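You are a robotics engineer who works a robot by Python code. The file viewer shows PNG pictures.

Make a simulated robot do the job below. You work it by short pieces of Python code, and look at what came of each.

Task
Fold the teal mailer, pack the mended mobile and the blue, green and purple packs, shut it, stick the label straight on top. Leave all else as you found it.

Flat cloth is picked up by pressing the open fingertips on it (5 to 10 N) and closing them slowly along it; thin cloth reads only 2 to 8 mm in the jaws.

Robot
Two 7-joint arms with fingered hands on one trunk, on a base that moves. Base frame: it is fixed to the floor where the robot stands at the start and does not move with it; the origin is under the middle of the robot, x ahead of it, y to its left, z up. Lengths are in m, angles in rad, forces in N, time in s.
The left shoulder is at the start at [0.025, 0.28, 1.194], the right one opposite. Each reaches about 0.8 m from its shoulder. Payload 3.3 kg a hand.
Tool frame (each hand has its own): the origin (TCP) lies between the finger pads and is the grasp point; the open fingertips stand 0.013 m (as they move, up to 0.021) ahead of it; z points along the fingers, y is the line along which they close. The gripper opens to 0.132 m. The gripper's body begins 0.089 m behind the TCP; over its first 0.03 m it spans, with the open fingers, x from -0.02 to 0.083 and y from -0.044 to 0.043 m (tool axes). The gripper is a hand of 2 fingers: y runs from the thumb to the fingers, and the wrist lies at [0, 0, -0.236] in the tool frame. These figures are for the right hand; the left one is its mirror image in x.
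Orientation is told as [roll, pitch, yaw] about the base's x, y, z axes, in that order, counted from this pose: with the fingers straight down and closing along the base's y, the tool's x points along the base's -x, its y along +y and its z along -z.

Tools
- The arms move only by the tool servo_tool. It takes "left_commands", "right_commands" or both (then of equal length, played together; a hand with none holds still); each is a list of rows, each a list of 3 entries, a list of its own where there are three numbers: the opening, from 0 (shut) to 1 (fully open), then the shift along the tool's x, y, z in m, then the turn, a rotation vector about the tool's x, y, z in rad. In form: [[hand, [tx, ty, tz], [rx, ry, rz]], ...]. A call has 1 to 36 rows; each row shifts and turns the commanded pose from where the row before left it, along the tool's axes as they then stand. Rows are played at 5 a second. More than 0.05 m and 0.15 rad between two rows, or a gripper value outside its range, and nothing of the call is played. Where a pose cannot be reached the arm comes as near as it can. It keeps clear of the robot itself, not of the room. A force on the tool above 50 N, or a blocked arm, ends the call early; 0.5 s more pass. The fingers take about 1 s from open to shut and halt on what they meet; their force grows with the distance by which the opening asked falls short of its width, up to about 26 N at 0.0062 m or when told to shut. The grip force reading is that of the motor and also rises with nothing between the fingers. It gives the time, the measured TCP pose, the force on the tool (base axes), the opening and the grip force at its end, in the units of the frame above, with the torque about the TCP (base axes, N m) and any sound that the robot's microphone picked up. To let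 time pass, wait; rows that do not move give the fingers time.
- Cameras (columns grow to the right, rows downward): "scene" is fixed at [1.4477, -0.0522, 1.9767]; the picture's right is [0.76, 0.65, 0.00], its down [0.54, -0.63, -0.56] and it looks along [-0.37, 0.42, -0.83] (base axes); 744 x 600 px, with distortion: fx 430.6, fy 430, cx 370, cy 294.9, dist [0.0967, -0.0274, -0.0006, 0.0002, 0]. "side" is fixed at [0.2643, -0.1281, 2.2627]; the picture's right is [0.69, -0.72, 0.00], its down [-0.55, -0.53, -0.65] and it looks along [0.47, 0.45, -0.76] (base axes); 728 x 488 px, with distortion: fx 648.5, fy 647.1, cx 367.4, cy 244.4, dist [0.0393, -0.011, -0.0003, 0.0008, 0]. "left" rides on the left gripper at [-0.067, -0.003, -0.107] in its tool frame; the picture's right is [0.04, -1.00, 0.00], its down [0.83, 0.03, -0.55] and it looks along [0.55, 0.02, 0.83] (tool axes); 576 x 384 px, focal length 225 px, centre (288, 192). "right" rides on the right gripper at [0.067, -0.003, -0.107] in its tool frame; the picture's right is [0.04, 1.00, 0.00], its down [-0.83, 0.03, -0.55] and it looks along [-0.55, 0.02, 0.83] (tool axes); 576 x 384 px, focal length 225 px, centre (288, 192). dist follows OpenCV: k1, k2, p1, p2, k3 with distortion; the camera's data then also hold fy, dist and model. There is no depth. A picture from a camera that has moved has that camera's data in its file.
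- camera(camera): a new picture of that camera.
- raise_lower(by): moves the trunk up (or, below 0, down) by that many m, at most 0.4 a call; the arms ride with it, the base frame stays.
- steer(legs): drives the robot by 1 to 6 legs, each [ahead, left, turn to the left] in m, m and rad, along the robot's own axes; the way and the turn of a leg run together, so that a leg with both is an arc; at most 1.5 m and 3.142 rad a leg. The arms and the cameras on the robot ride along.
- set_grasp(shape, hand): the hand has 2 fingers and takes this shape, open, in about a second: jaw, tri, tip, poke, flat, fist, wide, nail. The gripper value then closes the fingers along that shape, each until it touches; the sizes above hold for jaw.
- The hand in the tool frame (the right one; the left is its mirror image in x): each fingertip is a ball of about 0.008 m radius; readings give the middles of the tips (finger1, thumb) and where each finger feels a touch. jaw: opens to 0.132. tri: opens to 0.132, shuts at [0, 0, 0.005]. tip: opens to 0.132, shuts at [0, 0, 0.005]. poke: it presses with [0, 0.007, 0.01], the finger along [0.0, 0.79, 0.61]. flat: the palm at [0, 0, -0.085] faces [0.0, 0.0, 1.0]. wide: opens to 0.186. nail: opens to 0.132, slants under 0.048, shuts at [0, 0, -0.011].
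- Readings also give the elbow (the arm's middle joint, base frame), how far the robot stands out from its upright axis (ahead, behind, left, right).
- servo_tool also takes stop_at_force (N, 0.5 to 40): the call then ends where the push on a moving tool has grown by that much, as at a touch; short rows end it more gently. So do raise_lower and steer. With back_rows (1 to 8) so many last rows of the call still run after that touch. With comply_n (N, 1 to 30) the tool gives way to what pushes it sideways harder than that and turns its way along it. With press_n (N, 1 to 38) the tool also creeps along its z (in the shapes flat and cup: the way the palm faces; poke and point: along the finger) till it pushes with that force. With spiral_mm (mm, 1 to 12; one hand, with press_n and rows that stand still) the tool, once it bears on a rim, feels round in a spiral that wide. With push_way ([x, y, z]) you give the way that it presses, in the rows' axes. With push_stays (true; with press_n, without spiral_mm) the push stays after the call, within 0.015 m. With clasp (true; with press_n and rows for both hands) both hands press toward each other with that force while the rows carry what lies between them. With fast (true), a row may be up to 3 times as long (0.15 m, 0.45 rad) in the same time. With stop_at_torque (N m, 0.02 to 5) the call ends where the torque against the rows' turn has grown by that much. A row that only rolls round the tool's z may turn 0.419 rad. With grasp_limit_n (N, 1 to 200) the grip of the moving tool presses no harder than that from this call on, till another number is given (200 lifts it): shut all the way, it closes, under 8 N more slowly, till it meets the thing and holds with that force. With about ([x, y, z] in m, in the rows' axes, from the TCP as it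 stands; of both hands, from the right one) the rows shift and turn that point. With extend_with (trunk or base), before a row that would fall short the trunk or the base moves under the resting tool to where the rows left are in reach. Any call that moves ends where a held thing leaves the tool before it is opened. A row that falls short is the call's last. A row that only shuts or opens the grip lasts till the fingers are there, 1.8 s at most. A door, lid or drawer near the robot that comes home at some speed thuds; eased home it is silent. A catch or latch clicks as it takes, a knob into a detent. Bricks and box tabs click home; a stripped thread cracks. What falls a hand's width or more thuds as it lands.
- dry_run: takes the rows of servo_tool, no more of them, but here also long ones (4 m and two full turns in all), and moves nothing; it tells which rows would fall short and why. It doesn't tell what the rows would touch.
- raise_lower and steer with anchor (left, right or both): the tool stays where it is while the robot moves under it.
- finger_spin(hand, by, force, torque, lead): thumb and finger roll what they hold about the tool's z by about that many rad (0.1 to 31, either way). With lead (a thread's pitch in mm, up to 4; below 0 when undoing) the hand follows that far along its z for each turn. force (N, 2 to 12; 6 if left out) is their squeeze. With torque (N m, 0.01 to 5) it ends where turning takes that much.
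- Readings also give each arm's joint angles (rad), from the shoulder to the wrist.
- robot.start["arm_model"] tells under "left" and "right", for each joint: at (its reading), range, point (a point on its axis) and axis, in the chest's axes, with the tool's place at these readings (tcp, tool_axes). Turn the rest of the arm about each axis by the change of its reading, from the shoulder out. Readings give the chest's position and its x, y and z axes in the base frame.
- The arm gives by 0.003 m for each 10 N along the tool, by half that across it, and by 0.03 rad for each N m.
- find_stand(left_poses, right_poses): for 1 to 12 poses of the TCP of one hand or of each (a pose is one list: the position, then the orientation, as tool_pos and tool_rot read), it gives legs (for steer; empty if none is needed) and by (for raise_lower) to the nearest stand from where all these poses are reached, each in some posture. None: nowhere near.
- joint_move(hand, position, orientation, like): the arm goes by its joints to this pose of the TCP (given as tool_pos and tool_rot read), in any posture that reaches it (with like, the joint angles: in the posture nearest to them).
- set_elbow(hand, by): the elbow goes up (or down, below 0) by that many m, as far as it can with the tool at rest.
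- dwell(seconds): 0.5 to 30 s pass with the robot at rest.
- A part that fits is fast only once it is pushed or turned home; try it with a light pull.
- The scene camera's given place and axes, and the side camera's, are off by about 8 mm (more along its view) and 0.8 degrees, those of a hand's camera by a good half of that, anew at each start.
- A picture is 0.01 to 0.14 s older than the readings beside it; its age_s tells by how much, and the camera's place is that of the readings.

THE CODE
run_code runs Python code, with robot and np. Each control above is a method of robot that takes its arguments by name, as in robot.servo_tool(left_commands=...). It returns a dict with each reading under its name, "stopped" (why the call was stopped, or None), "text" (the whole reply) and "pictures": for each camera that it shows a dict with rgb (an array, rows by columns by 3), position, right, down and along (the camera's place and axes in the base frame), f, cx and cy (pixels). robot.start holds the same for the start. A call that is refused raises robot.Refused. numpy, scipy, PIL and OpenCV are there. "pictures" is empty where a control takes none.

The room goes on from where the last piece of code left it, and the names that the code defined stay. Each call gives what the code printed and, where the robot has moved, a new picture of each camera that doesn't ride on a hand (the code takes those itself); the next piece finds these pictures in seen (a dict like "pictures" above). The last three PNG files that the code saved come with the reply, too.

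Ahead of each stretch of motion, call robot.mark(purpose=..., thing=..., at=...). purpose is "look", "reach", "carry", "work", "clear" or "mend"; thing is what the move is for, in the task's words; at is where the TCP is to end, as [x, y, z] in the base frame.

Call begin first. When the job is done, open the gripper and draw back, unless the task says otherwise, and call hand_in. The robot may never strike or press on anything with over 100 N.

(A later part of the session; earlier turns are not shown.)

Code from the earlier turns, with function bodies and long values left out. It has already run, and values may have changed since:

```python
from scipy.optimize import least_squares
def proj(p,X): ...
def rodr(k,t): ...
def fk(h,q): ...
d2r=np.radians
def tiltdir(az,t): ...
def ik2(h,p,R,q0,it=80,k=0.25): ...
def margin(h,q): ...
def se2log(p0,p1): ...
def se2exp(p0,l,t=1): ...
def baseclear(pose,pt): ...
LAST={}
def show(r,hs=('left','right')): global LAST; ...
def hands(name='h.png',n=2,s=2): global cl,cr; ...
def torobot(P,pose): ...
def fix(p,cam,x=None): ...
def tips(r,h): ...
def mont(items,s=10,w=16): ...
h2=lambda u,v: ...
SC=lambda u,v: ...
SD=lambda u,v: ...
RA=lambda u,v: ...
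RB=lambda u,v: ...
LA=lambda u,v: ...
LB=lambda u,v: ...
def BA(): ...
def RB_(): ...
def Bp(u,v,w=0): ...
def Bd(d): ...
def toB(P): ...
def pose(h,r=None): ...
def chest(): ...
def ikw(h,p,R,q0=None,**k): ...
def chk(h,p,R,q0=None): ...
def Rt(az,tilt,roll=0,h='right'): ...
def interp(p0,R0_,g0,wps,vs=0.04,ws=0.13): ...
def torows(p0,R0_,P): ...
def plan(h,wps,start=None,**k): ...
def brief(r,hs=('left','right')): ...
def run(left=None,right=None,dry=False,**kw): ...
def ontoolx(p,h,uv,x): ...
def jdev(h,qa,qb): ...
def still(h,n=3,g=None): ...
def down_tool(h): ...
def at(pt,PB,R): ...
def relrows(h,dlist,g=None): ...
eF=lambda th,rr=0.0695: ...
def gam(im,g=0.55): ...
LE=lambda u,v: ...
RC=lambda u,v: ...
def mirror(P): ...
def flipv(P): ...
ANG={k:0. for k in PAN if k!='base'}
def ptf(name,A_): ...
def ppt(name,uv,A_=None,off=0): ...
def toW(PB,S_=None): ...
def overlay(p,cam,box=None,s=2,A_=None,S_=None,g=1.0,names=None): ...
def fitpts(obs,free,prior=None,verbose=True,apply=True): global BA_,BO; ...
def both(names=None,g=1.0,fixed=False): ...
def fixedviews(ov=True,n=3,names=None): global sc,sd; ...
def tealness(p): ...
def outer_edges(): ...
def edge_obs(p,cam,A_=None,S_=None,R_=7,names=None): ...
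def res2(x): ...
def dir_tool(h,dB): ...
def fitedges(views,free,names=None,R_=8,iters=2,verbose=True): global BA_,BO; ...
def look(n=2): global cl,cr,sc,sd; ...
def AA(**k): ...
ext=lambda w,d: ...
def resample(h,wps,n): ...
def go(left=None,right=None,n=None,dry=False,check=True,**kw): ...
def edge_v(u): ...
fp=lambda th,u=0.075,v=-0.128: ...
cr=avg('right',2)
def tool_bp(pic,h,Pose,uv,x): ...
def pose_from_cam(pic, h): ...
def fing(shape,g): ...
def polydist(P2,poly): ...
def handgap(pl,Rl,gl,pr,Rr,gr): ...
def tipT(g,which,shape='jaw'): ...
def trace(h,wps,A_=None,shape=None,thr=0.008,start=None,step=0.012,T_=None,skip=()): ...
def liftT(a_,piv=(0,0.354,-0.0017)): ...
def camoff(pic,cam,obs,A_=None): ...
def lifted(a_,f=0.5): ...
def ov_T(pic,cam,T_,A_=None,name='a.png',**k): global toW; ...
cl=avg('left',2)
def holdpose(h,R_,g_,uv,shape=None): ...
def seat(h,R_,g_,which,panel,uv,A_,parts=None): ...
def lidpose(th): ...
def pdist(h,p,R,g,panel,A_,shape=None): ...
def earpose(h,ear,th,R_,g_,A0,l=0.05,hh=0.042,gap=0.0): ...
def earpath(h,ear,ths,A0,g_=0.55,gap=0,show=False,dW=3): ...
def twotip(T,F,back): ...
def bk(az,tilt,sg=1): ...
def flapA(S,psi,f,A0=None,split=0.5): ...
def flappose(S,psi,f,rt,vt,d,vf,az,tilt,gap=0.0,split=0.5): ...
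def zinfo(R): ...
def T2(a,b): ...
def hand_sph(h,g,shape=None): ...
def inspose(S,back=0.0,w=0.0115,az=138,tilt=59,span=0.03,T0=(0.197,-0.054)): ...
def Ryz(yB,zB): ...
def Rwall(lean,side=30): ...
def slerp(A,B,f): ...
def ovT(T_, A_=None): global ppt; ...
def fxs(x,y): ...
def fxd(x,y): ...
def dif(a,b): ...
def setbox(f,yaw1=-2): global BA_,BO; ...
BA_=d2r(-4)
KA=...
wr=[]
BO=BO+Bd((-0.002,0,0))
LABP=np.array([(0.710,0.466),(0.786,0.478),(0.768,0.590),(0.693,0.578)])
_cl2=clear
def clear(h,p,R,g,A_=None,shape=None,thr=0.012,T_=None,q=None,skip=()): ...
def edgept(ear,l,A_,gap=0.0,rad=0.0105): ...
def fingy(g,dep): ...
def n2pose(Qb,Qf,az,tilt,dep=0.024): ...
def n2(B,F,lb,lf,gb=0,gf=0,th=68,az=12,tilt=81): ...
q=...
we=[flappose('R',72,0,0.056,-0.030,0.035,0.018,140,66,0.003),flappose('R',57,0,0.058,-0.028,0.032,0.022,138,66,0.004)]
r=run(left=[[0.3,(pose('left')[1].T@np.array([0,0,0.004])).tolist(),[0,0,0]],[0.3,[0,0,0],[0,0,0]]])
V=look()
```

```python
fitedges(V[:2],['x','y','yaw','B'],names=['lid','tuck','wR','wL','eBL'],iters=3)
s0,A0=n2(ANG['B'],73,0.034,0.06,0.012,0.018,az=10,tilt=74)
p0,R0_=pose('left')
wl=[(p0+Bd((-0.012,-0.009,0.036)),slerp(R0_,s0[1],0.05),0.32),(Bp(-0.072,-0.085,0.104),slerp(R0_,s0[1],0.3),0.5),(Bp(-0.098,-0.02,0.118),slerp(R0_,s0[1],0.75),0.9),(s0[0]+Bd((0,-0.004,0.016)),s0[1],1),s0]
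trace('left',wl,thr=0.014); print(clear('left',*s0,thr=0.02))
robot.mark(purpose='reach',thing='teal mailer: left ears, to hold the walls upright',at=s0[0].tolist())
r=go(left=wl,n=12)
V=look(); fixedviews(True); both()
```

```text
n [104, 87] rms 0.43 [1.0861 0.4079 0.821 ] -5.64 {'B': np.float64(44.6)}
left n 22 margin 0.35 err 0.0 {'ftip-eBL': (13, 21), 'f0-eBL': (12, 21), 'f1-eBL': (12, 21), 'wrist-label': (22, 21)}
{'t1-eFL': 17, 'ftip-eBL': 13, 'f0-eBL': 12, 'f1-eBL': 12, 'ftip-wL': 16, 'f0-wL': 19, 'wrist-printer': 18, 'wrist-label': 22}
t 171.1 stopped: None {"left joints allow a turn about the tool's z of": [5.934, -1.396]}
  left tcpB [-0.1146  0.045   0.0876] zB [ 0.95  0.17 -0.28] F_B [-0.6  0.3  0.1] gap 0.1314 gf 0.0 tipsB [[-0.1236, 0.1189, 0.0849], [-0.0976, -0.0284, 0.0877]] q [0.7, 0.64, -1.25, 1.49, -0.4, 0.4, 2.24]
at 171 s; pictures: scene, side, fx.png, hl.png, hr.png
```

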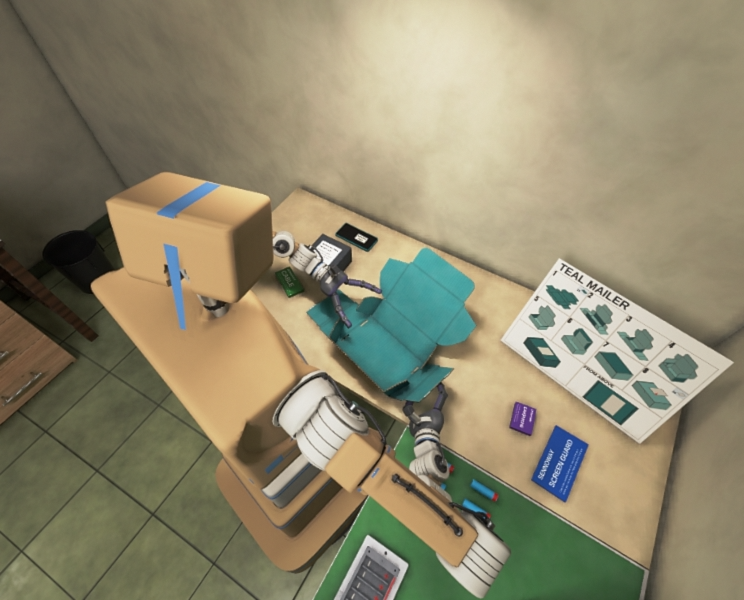

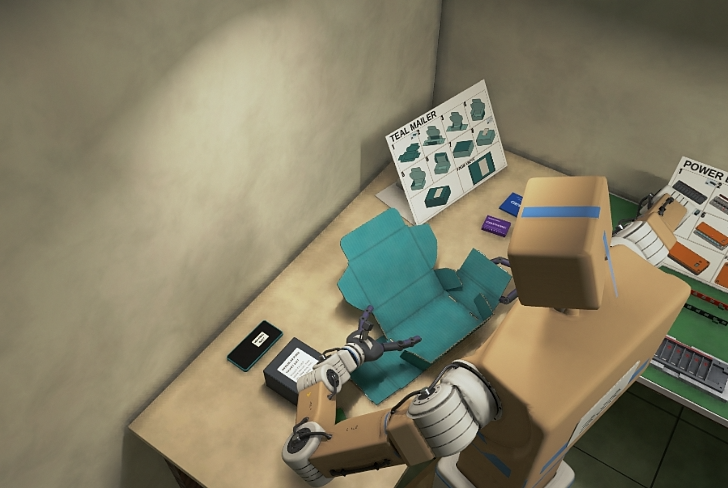

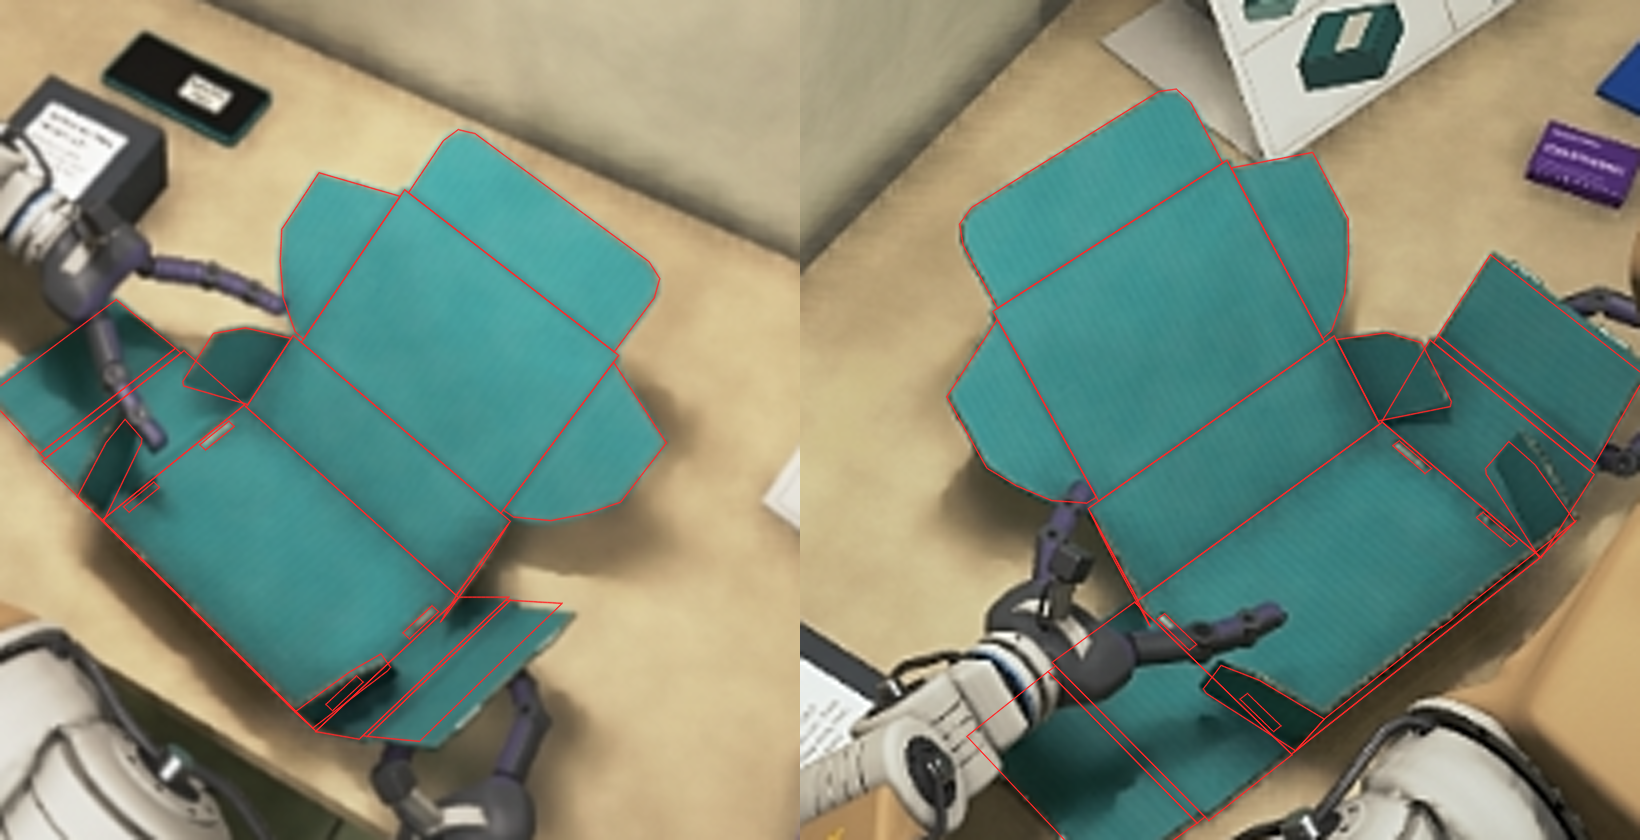

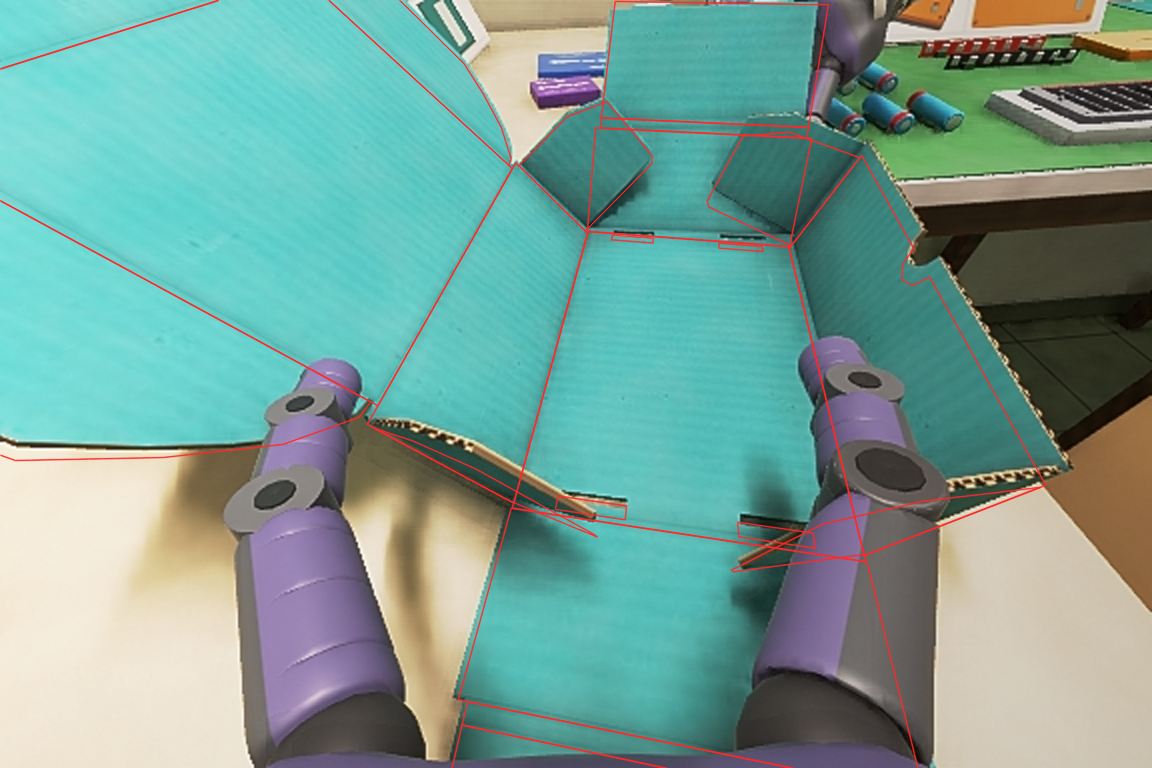

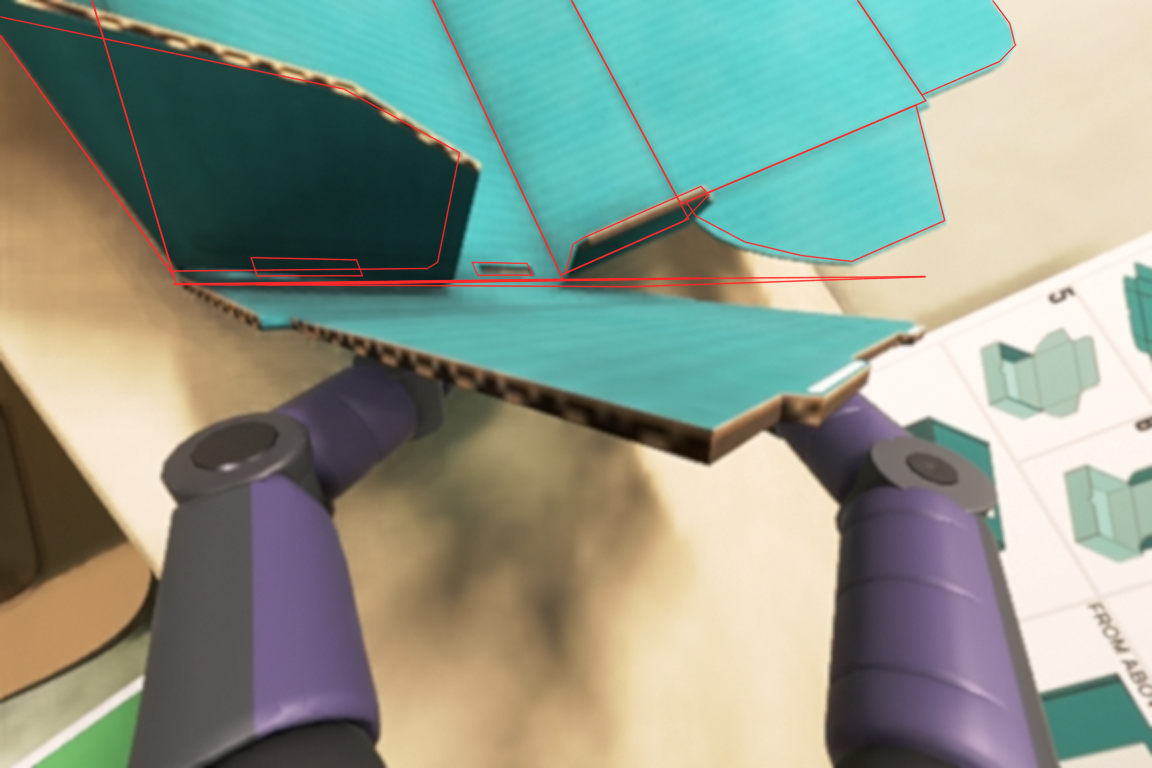

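```python
def fitT(obs,free,verbose=True):
    global BO,BA_
    def unpack(x):
        A_=dict(ANG); o=BO.copy(); a_=BA_; tip=0; roll=0; lo=np.zeros(3); ro=np.zeros(3)
        for k,val in zip(free,x):
            if k in('x','y','z'): o['xyz'.index(k)]+=val/1000
            elif k=='yaw': a_+=d2r(val)
            elif k=='tip': tip=val
            elif k=='roll': roll=val
            elif k in('lx','ly','lz'): lo['xyz'.index(k[1])]=val/1000
            elif k in('rx','ry','rz'): ro['xyz'.index(k[1])]=val/1000
            else: A_[k]+=val
        R1,t1=liftT(tip,(0,0.0745,-0.0017)); R2=rodr(np.array([0,-1.,0]),d2r(roll)); pv=np.array([-0.1145,0,-0.0017])
        return A_,(o,a_),(R2@R1,R2@(t1-pv)+pv),{'left':lo,'right':ro}
    wts=np.array([0.5 if k[0] in'lr' and k[1:] in('x','y','z') else 0.003 for k in free])
    def res(x):
        A_,S_,T_,of=unpack(x); return np.r_[np.concatenate([(proj(fix(p,cm),toW(ppt(n,uv,A_)@T_[0].T+T_[1],S_)-of.get(cm,0))[0]-px)*(1 if cm in('left','right') else 2) for p,cm,n,uv,px in obs]),x*wts]
    s_=least_squares(res,np.zeros(len(free)),loss='soft_l1',f_scale=2); A_,(BO,BA_),T_,of=unpack(s_.x); ANG.update(A_)
    if verbose: print({k:float(round(A_[k],1) if k in A_ else round(v_,2)) for k,v_ in zip(free,s_.x)},'res',np.linalg.norm(s_.fun[:2*len(obs)].reshape(-1,2),axis=1).round(1),BO,np.degrees(BA_).round(2))
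    return T_,of
obs=[(cl,'left','base',(0.1145,0.074),h2(588,227)),(cl,'left','base',(0.1145,-0.074),h2(792,234)),(cl,'left','base',(-0.1145,0.074),h2(506,507)),(cl,'left','F',(-0.112,-0.1435),h2(1068,466)),(cl,'left','F',(0.112,-0.1435),h2(868,143)),
(cl,'left','eBL',(-0.157,0.1385),h2(470,444)),(cl,'left','eBL',(-0.181,0.126),h2(596,512)),(cl,'left','eBL',(-0.112,0.142),h2(370,420)),(cl,'left','eFL',(-0.181,-0.126),h2(738,562)),(cl,'left','oL',(-0.1855,0.0745),h2(454,698)),
(cl,'left','eFR',(0.181,-0.126),h2(749,116)),(cl,'left','eBR',(0.181,0.126),h2(603,96)),(cl,'left','iR',(0.2615,0.068),h2(612,6)),
(cr,'right','base',(0.1145,-0.074),h2(182,284)),(cr,'right','eFR',(0.181,-0.126),h2(480,166)),(cr,'right','iR',(0.2615,-0.068),h2(711,429)),(cr,'right','wR',(0.166,0.261),h2(945,220)),
(sc,'scene','iL',(-0.2615,0.068),fxs(117,299)),(sc,'scene','wL',(-0.166,0.261),fxs(318,174)),(sc,'scene','wR',(0.166,0.261),fxs(666,443)),(sd,'side','wL',(-0.166,0.261),fxd(948,397)),(sd,'side','wR',(0.166,0.261),fxd(1313,153)),(sd,'side','F',(-0.112,-0.1435),fxd(1324,709))]
T_,of=fitT(obs,['x','y','yaw','tip','roll','B','F','eBL','eFL','eBR','eFR','oR','lx','ly','lz','rx','ry','rz'])
ovT(T_)
```

```text
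{'x': 0.45, 'y': 0.34, 'yaw': -0.16, 'tip': 2.96, 'roll': 0.37, 'B': 50.0, 'F': 72.2, 'eBL': 64.0, 'eFL': 60.7, 'eBR': 51.8, 'eFR': 77.0, 'oR': 52.5, 'lx': 0.89, 'ly': 1.02, 'lz': -1.15, 'rx': -1.32, 'ry': -0.67, 'rz': 6.13} res [ 0.7  1.2  3.   2.8  3.4 26.2 58.8  4.  54.8  2.   3.1  1.4  1.7  1.2  0.8  0.1  1.4  0.2  2.3  1.6  1.5  3.6  1.7] [1.0866 0.4083 0.821 ] -5.8
at 171 s; pictures: fx.png, hl.png, hr.png
```

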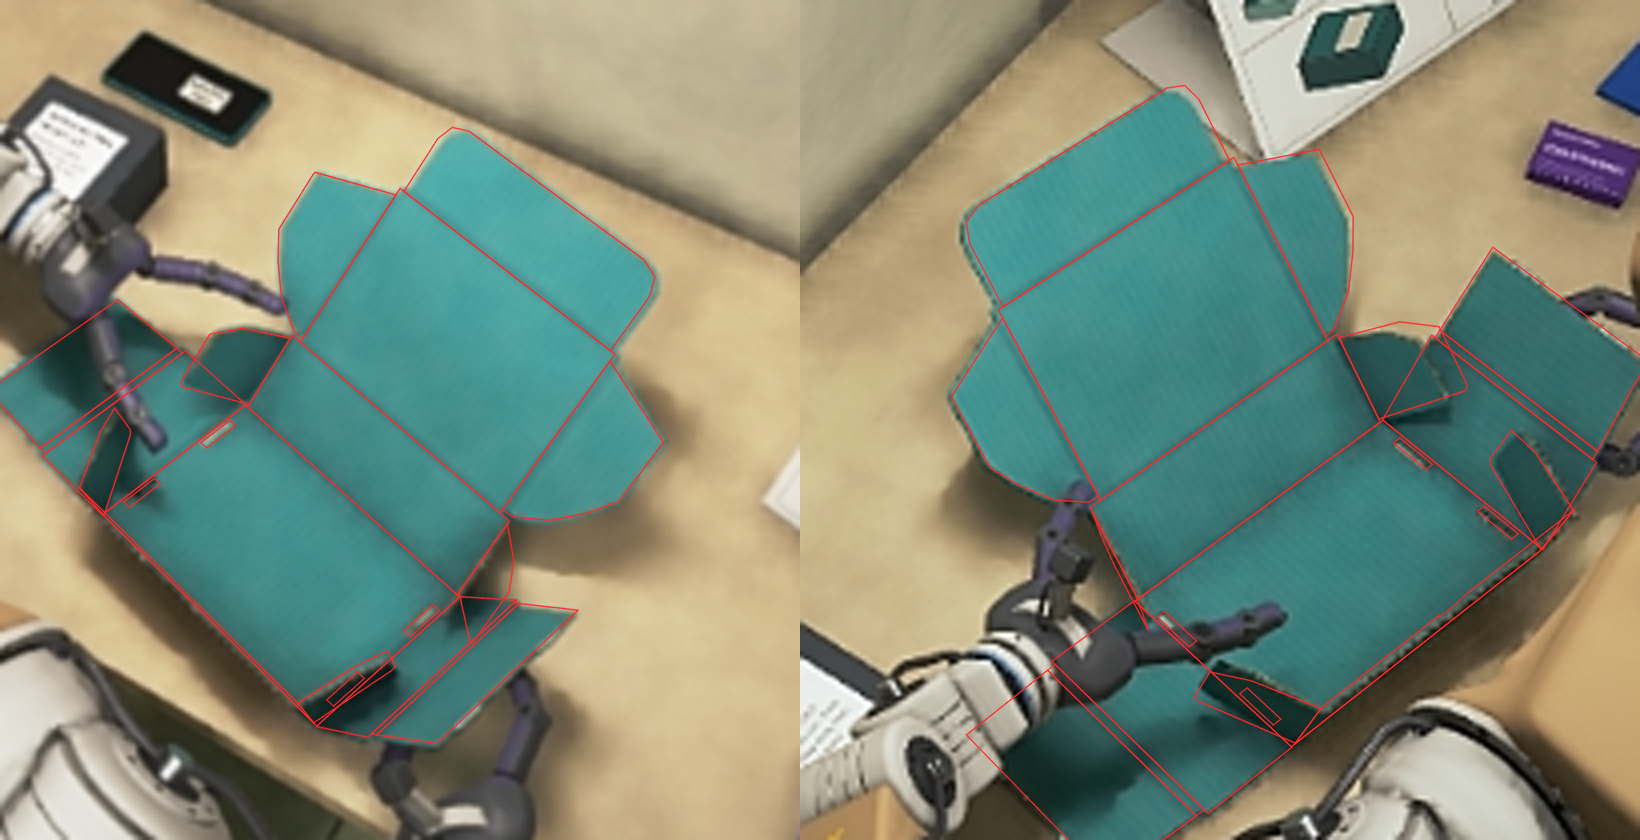

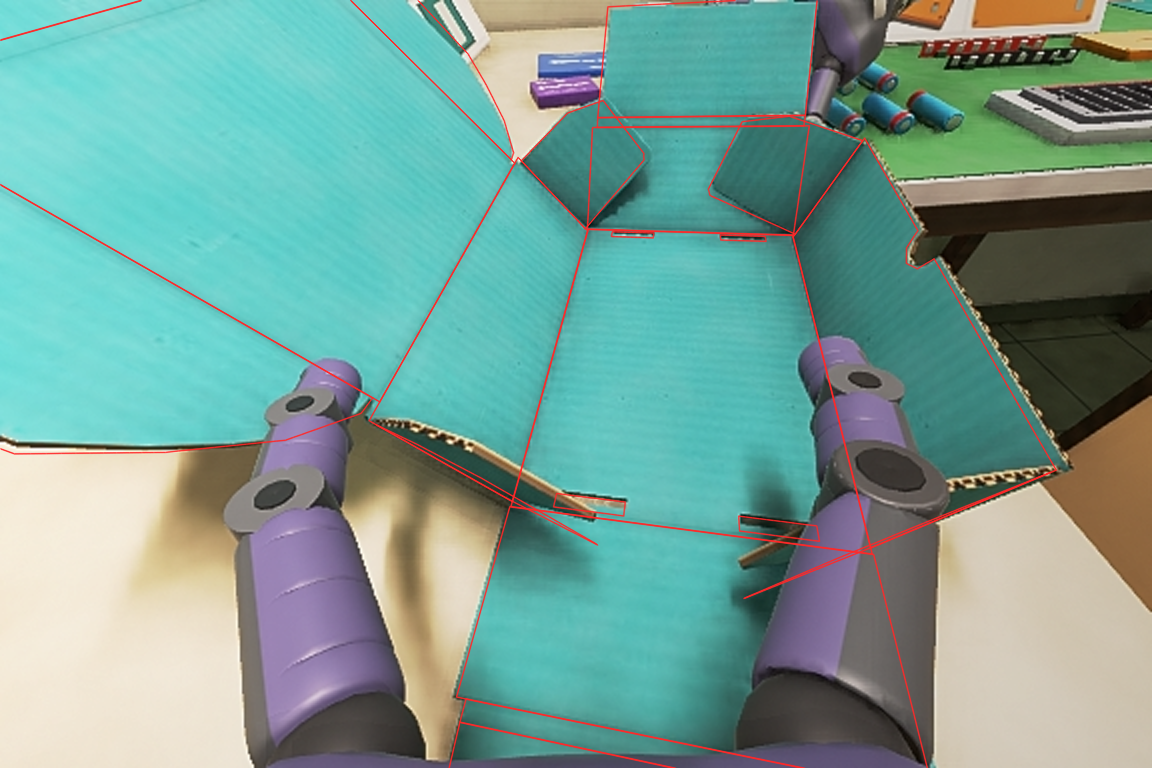

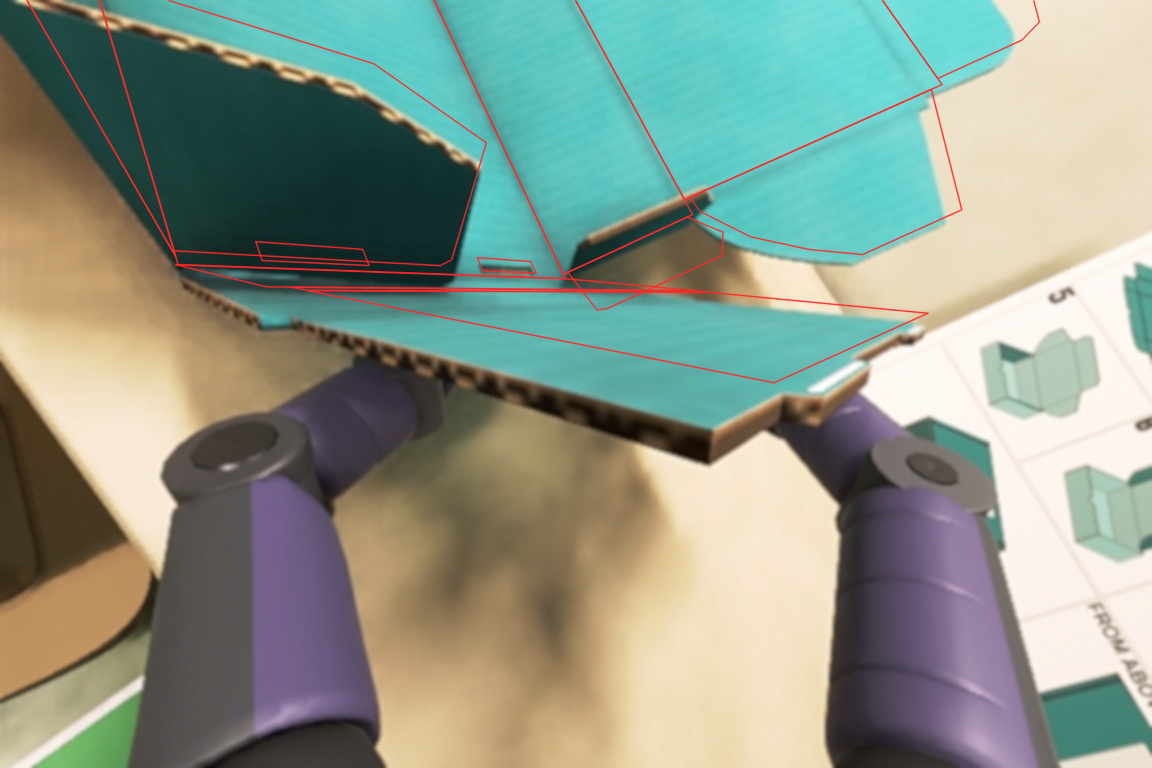

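```python
obs[5]=(cl,'left','eBL',(-0.181,0.126),h2(470,444)); obs[6]=(cl,'left','eBL',(-0.181,0.080),h2(596,512)); obs[8]=(cl,'left','eFL',(-0.181,-0.080),h2(738,562)); ANG.update(eBR=74,eBL=68,eFL=70)
T_,of=fitT(obs,['x','y','yaw','tip','roll','B','F','eBL','eFL','eFR','oR','lx','ly','lz','rx','ry','rz'])
def n2(B,F,lb,lf,gb=0,gf=0,th=68,az=12,tilt=81,dep=0.034,tip=0):
    A_=AA(B=B,F=F,eBL=th,eFL=th+2); R1,t1=liftT(tip,(0,0.0745,-0.0017))
    return n2pose(R1@edgept('eBL',lb,A_,gb)+t1,R1@edgept('eFL',lf,A_,gf)+t1,az,tilt,dep),A_,(R1,t1)
KN=[(49,72,0.034,0.06,0.002,0.014,69,8,75,0.034,3),(60,72,0.034,0.05,0,0.007,70,9,78,0.034,1),(71,72,0.033,0.034,0,0,72,10,80,0.034,0),(80,80,0.035,0.035,0,0,76,10,81,0.036,0),(88,88,0.037,0.037,0,0,80,10,81,0.038,0)]
q=np.array(LAST['left_joint angles']); wn=[]
for k in KN:
    w,A_,Tk=n2(*k); wn.append(w); q,e=ikw('left',w[0],w[1],q,it=80)
    print(k[:2],toB(w[0]).round(3),'g %.2f m %.2f'%(w[2],margin('left',q)),toB(w[0]+w[1]@tipT(w[2],'f')).round(3),clear('left',*w,A_,thr=0.012,q=q,T_=Tk))
```

```text
{'x': -0.11, 'y': -0.16, 'yaw': 0.15, 'tip': 1.82, 'roll': -0.22, 'B': 46.2, 'F': 70.8, 'eBL': 69.1, 'eFL': 69.1, 'eFR': 74.3, 'oR': 52.9, 'lx': 0.13, 'ly': -0.55, 'lz': -4.31, 'rx': -0.79, 'ry': -0.84, 'rz': -0.43} res [0.7 1.1 2.5 1.  1.4 3.2 1.5 1.  0.6 0.9 1.4 1.2 1.9 3.1 1.6 0.3 2.2 0.4 1.2 0.6 1.2 0.5 2.4] [1.0864 0.4081 0.821 ] -5.65
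(49, 72) [-0.101  0.039  0.082] g 1.00 m 0.76 [-0.109  0.113  0.073] {'t1-eFL': 12, 't2-eFL': 12, 'ftip-eBL': 8, 'f0-eBL': 3, 'f1-eBL': 2, 'wrist-printer': 10, 'wrist-label': 13}
(60, 72) [-0.098  0.021  0.081] g 1.00 m 0.85 [-0.106  0.095  0.077] {'t1-eFL': 5, 't2-eFL': 6, 'ftip-eBL': 8, 'f0-eBL': 1, 'f1-eBL': 0, 'ftip-wL': 12, 'wrist-printer': 10, 'wrist-label': 14}
(71, 72) [-0.094  0.006  0.077] g 1.00 m 0.94 [-0.102  0.08   0.078] {'ftip-B': 11, 'ftip-lid': 11, 't1-eFL': -2, 't2-eFL': -1, 'ftip-eBL': 9, 'f0-eBL': 2, 'f1-eBL': 0, 'ftip-wL': 11, 'wrist-label': 22}
(80, 80) [-0.091  0.006  0.076] g 0.66 m 0.95 [-0.095  0.058  0.076] {'t1-eFL': 0, 't2-eFL': 2, 'f0-eBL': 5, 'f1-eBL': 0, 'wrist-label': 20}
(88, 88) [-0.087  0.008  0.072] g 0.22 m 0.96 [-0.086  0.032  0.072] {'t1-eFL': 0, 't2-eFL': -1, 'f1-eBL': 0, 'f2-eBL': 10, 'wrist-printer': 12, 'wrist-label': 17}
at 171 s; pictures: none, as the robot has not moved
```

```python
KN=[(46,71,0.034,0.06,0.003,0.014,69,10,73,0.033,2),(58,71,0.034,0.05,0,0.008,70,10,76,0.031,1),(70,71,0.034,0.035,0,0.001,72,11,79,0.029,0)]
q=np.array(LAST['left_joint angles']); wn=[]; UP=np.array([0,0,0.003])
for k in KN:
    w,A_,Tk=n2(*k); wn.append((w[0]+UP,w[1],w[2])); q,e=ikw('left',w[0],w[1],q,it=80)
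    print(k[:2],toB(w[0]).round(3),'g %.2f m %.2f'%(w[2],margin('left',q)),toB(w[0]+w[1]@tipT(w[2],'f')).round(3),clear('left',*w,A_,thr=0.012,q=q,T_=Tk))
robot.mark(purpose='work',thing='teal mailer: bring front and back walls upright by their ears',at=wn[-1][0].tolist())
r=go(left=wn,n=9)
V=look(); ANG.update(B=70,F=71); fixedviews(True); both()
```

```text
(46, 71) [-0.103  0.042  0.08 ] g 1.00 m 0.76 [-0.113  0.115  0.073] {'t1-eFL': 12, 't2-eFL': 12, 'ftip-eBL': 7, 'f0-eBL': 4, 'f1-eBL': 3, 'wrist-label': 21}
(58, 71) [-0.102  0.022  0.081] g 1.00 m 0.83 [-0.11   0.096  0.077] {'t1-eFL': 6, 't2-eFL': 8, 'ftip-eBL': 5, 'f0-eBL': 1, 'f1-eBL': 0, 'wrist-label': 22}
(70, 71) [-0.099  0.004  0.078] g 1.00 m 0.93 [-0.108  0.078  0.079] {'t1-eFL': 0, 't2-eFL': 3, 'ftip-eBL': 5, 'f0-eBL': 1, 'f1-eBL': 1}
t 173.4 stopped: None {'left_touch': [[0.0074, 0.0667, -0.0165], None], 'right_touch': [None, [0.0079, -0.0362, 0.0054]], "left joints allow a turn about the tool's z of": [5.76, -1.396]}
  left tcpB [-0.098   0.0036  0.0787] zB [ 0.96  0.19 -0.19] F_B [-1.   1.3  1. ] gap 0.1311 gf 0.1 tipsB [[-0.1072, 0.0775, 0.0801], [-0.0806, -0.0696, 0.0754]] q [0.56, 0.64, -1.24, 1.55, -0.28, 0.41, 2.12]
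at 173 s; pictures: scene, side, fx.png, hl.png, hr.png
```

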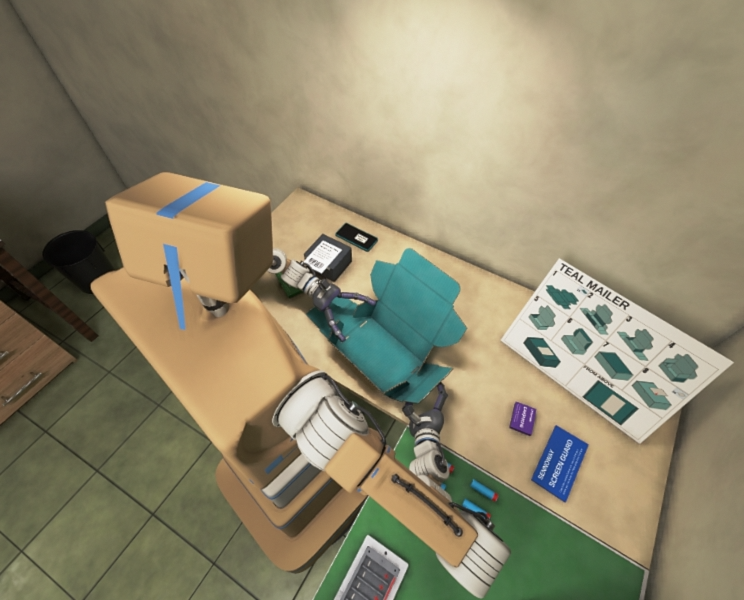

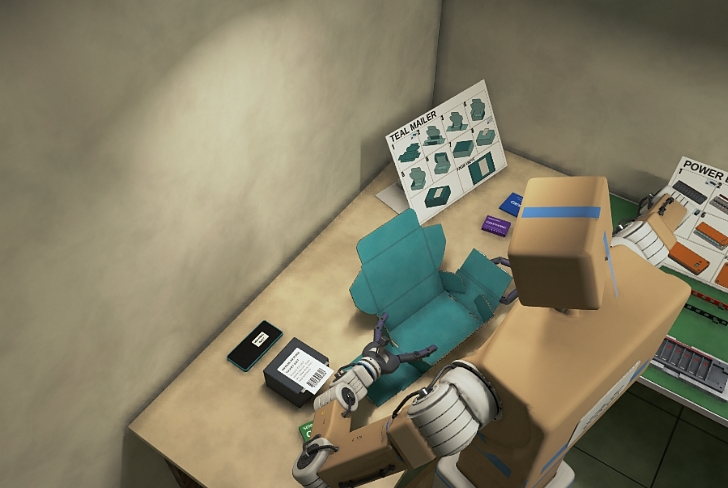

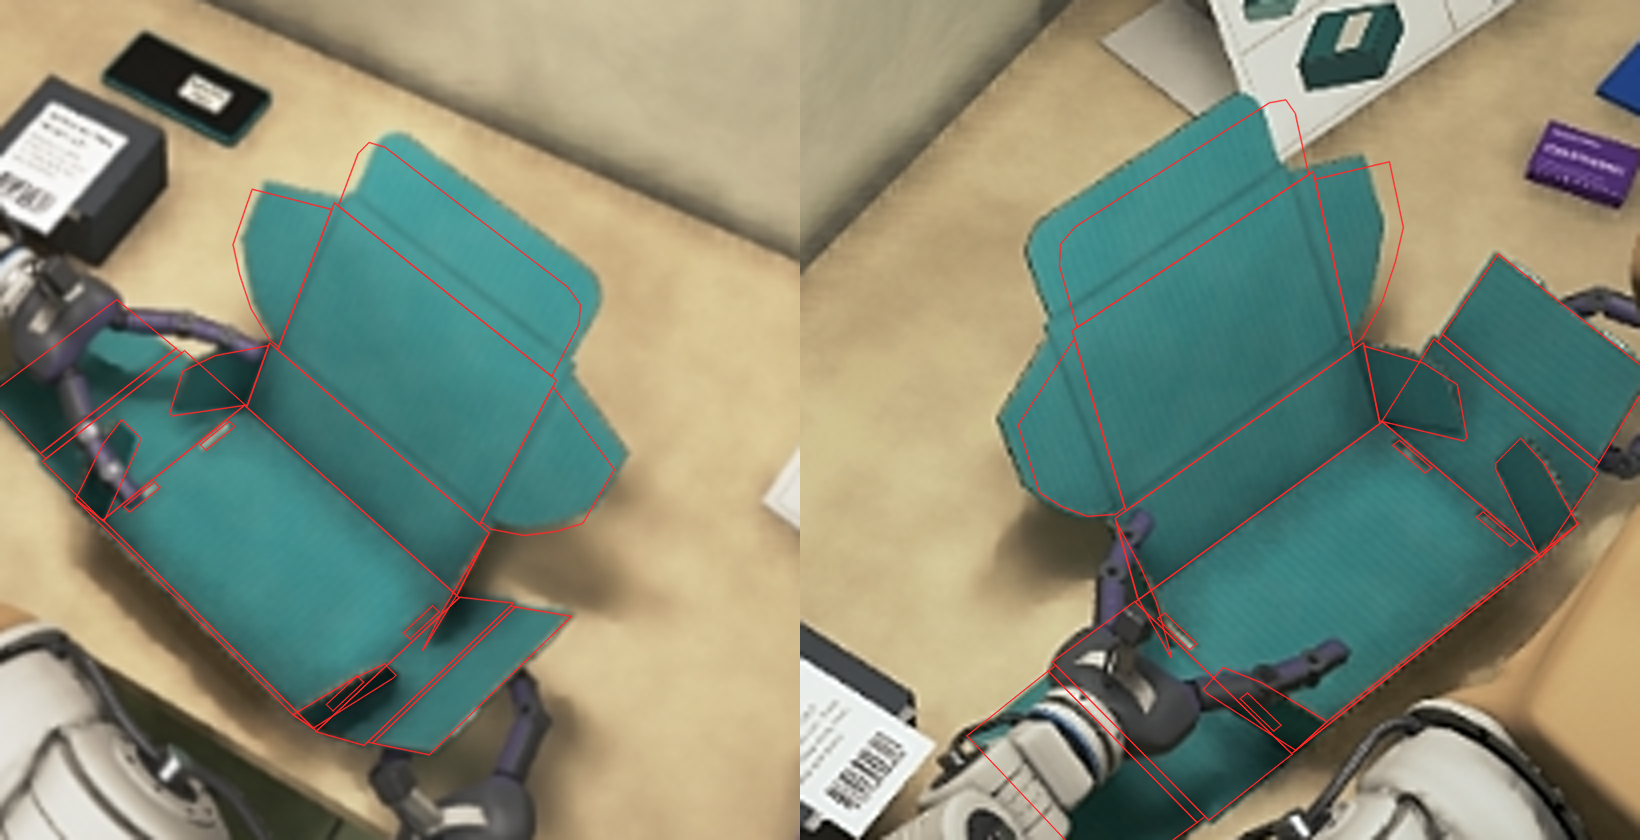

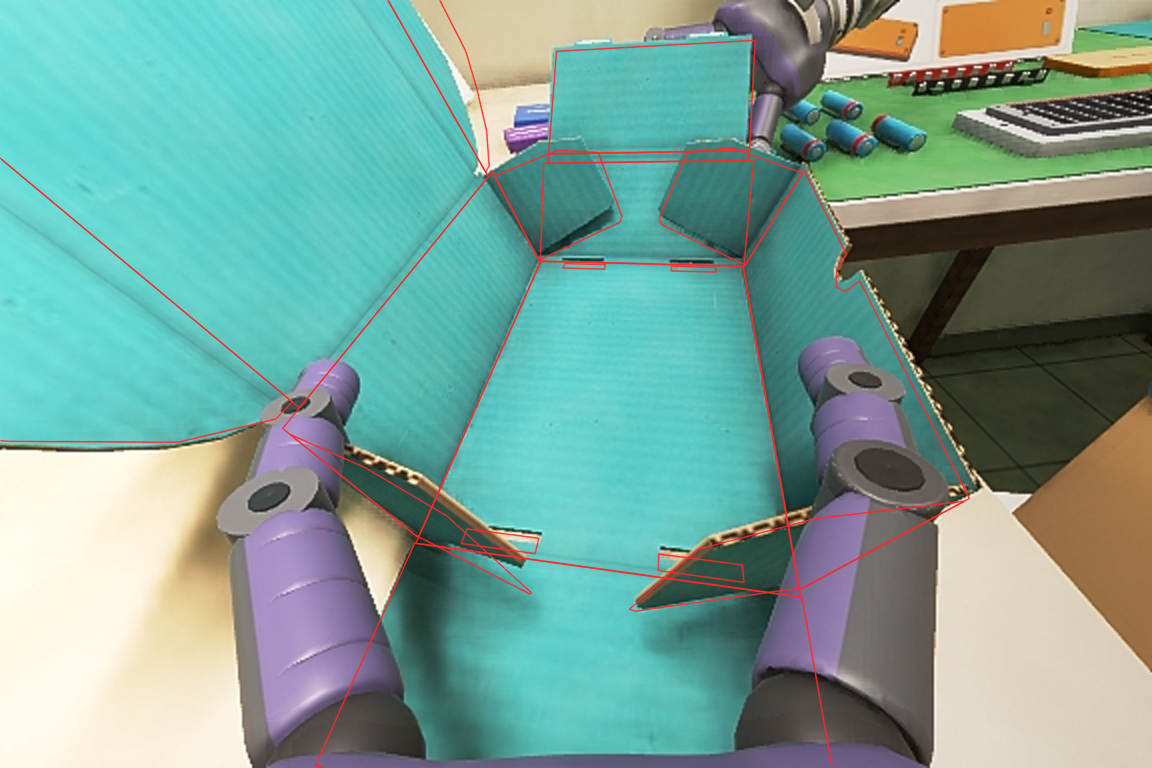

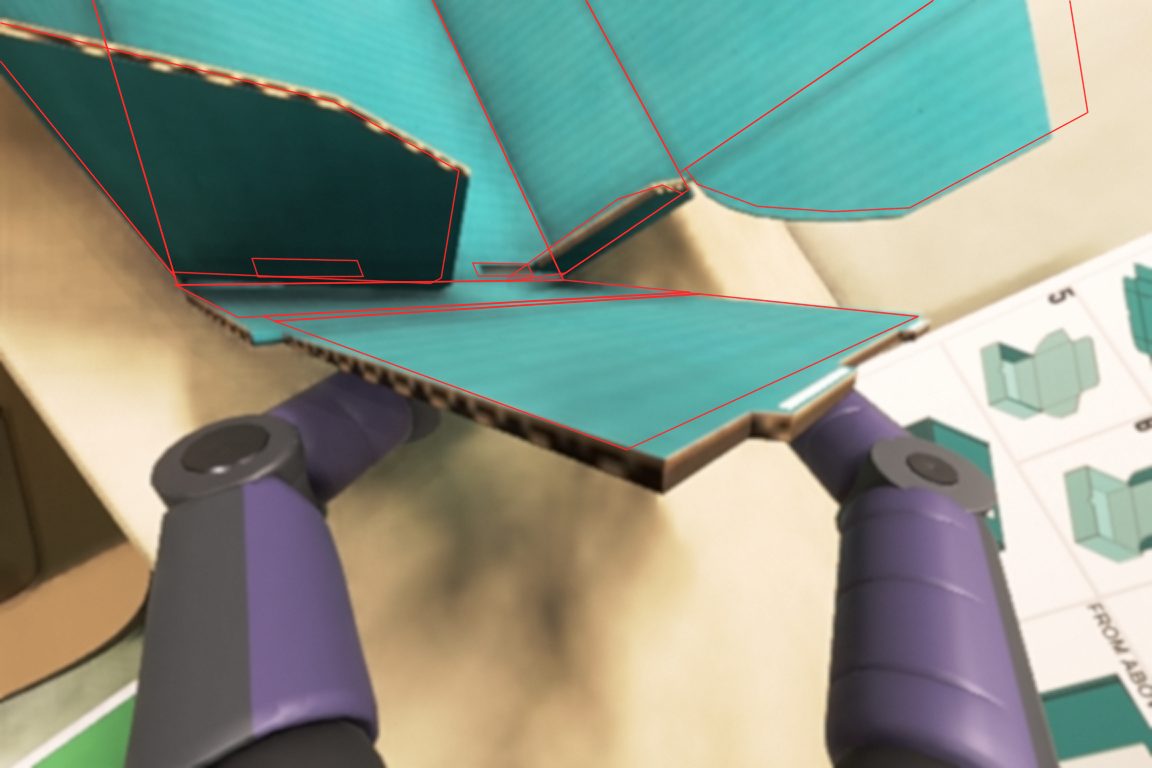

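```python
KN=[(73,73,0.037,0.038,0,0,74,11,80,0.029,0),(80,80,0.039,0.039,0,0,77,11,80.5,0.028,0),(88,88,0.040,0.040,0,0,80,11,80.5,0.028,0)]
wn=[]; UP=np.array([0,0,0.001])
for k in KN:
    w,A_,Tk=n2(*k); wn.append((w[0]+UP,w[1],w[2]))
    print(k[:2],toB(w[0]).round(3),'g %.2f'%(w[2]),toB(w[0]+w[1]@tipT(w[2],'f')).round(3),clear('left',*w,A_,thr=0.012,T_=Tk))
rows=resample('left',wn,10); gs=[r_[0] for r_ in rows]; gs=gs[1:]+gs[-1:]
rows=[[g_]+r_[1:] for g_,r_ in zip(gs,rows)]; print(np.round(gs,2))
r=run(left=rows,stop_at_force=14)
V=look(); ANG.update(B=87,F=87,eBL=80,eFL=82,eBR=86,eFR=86); fixedviews(True); both()
```

```text
(73, 73) [-0.099  0.003  0.079] g 0.87 [-0.106  0.069  0.08 ] {'t1-eFL': -1, 't2-eFL': 5, 'ftip-eBL': 7, 'f0-eBL': 1, 'f1-eBL': 0}
(80, 80) [-0.099  0.006  0.077] g 0.57 [-0.103  0.052  0.078] {'t1-eFL': 0, 't2-eFL': 8, 'ftip-eBL': 9, 'f0-eBL': 1, 'f1-eBL': 0, 'wrist-label': 23}
(88, 88) [-0.097  0.007  0.073] g 0.26 [-0.097  0.033  0.073] {'t1-eFL': 0, 't2-eFL': 6, 'f0-eBL': 3, 'f1-eBL': 0, 'wrist-label': 21}
[0.87 0.78 0.7  0.61 0.53 0.45 0.36 0.29 0.26 0.26]
t 175.6 stopped: stopped in row 8 (left hand): the held thing left the tool; the commanded pose is now the measured one {'left_touch': [None, [0.0078, -0.0545, -0.0416]], 'right_touch': [None, [0.0069, -0.0355, 0.0076]], "left joints allow a turn about the tool's z of": [5.76, -1.571], 'stopped in row 8 (left hand)': 'the held thing left the tool; the commanded pose is now the measured one'}
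  left tcpB [-0.098   0.0069  0.0773] zB [ 0.97  0.18 -0.18] F_B [-0.5  0.6  1.4] gap 0.0655 gf 0.1 tipsB [[-0.0977, 0.0323, 0.0763], [-0.0861, -0.0244, 0.0752]] q [0.56, 0.62, -1.24, 1.52, -0.28, 0.44, 2.12]
at 176 s; pictures: scene, side, fx.png, hl.png, hr.png
```

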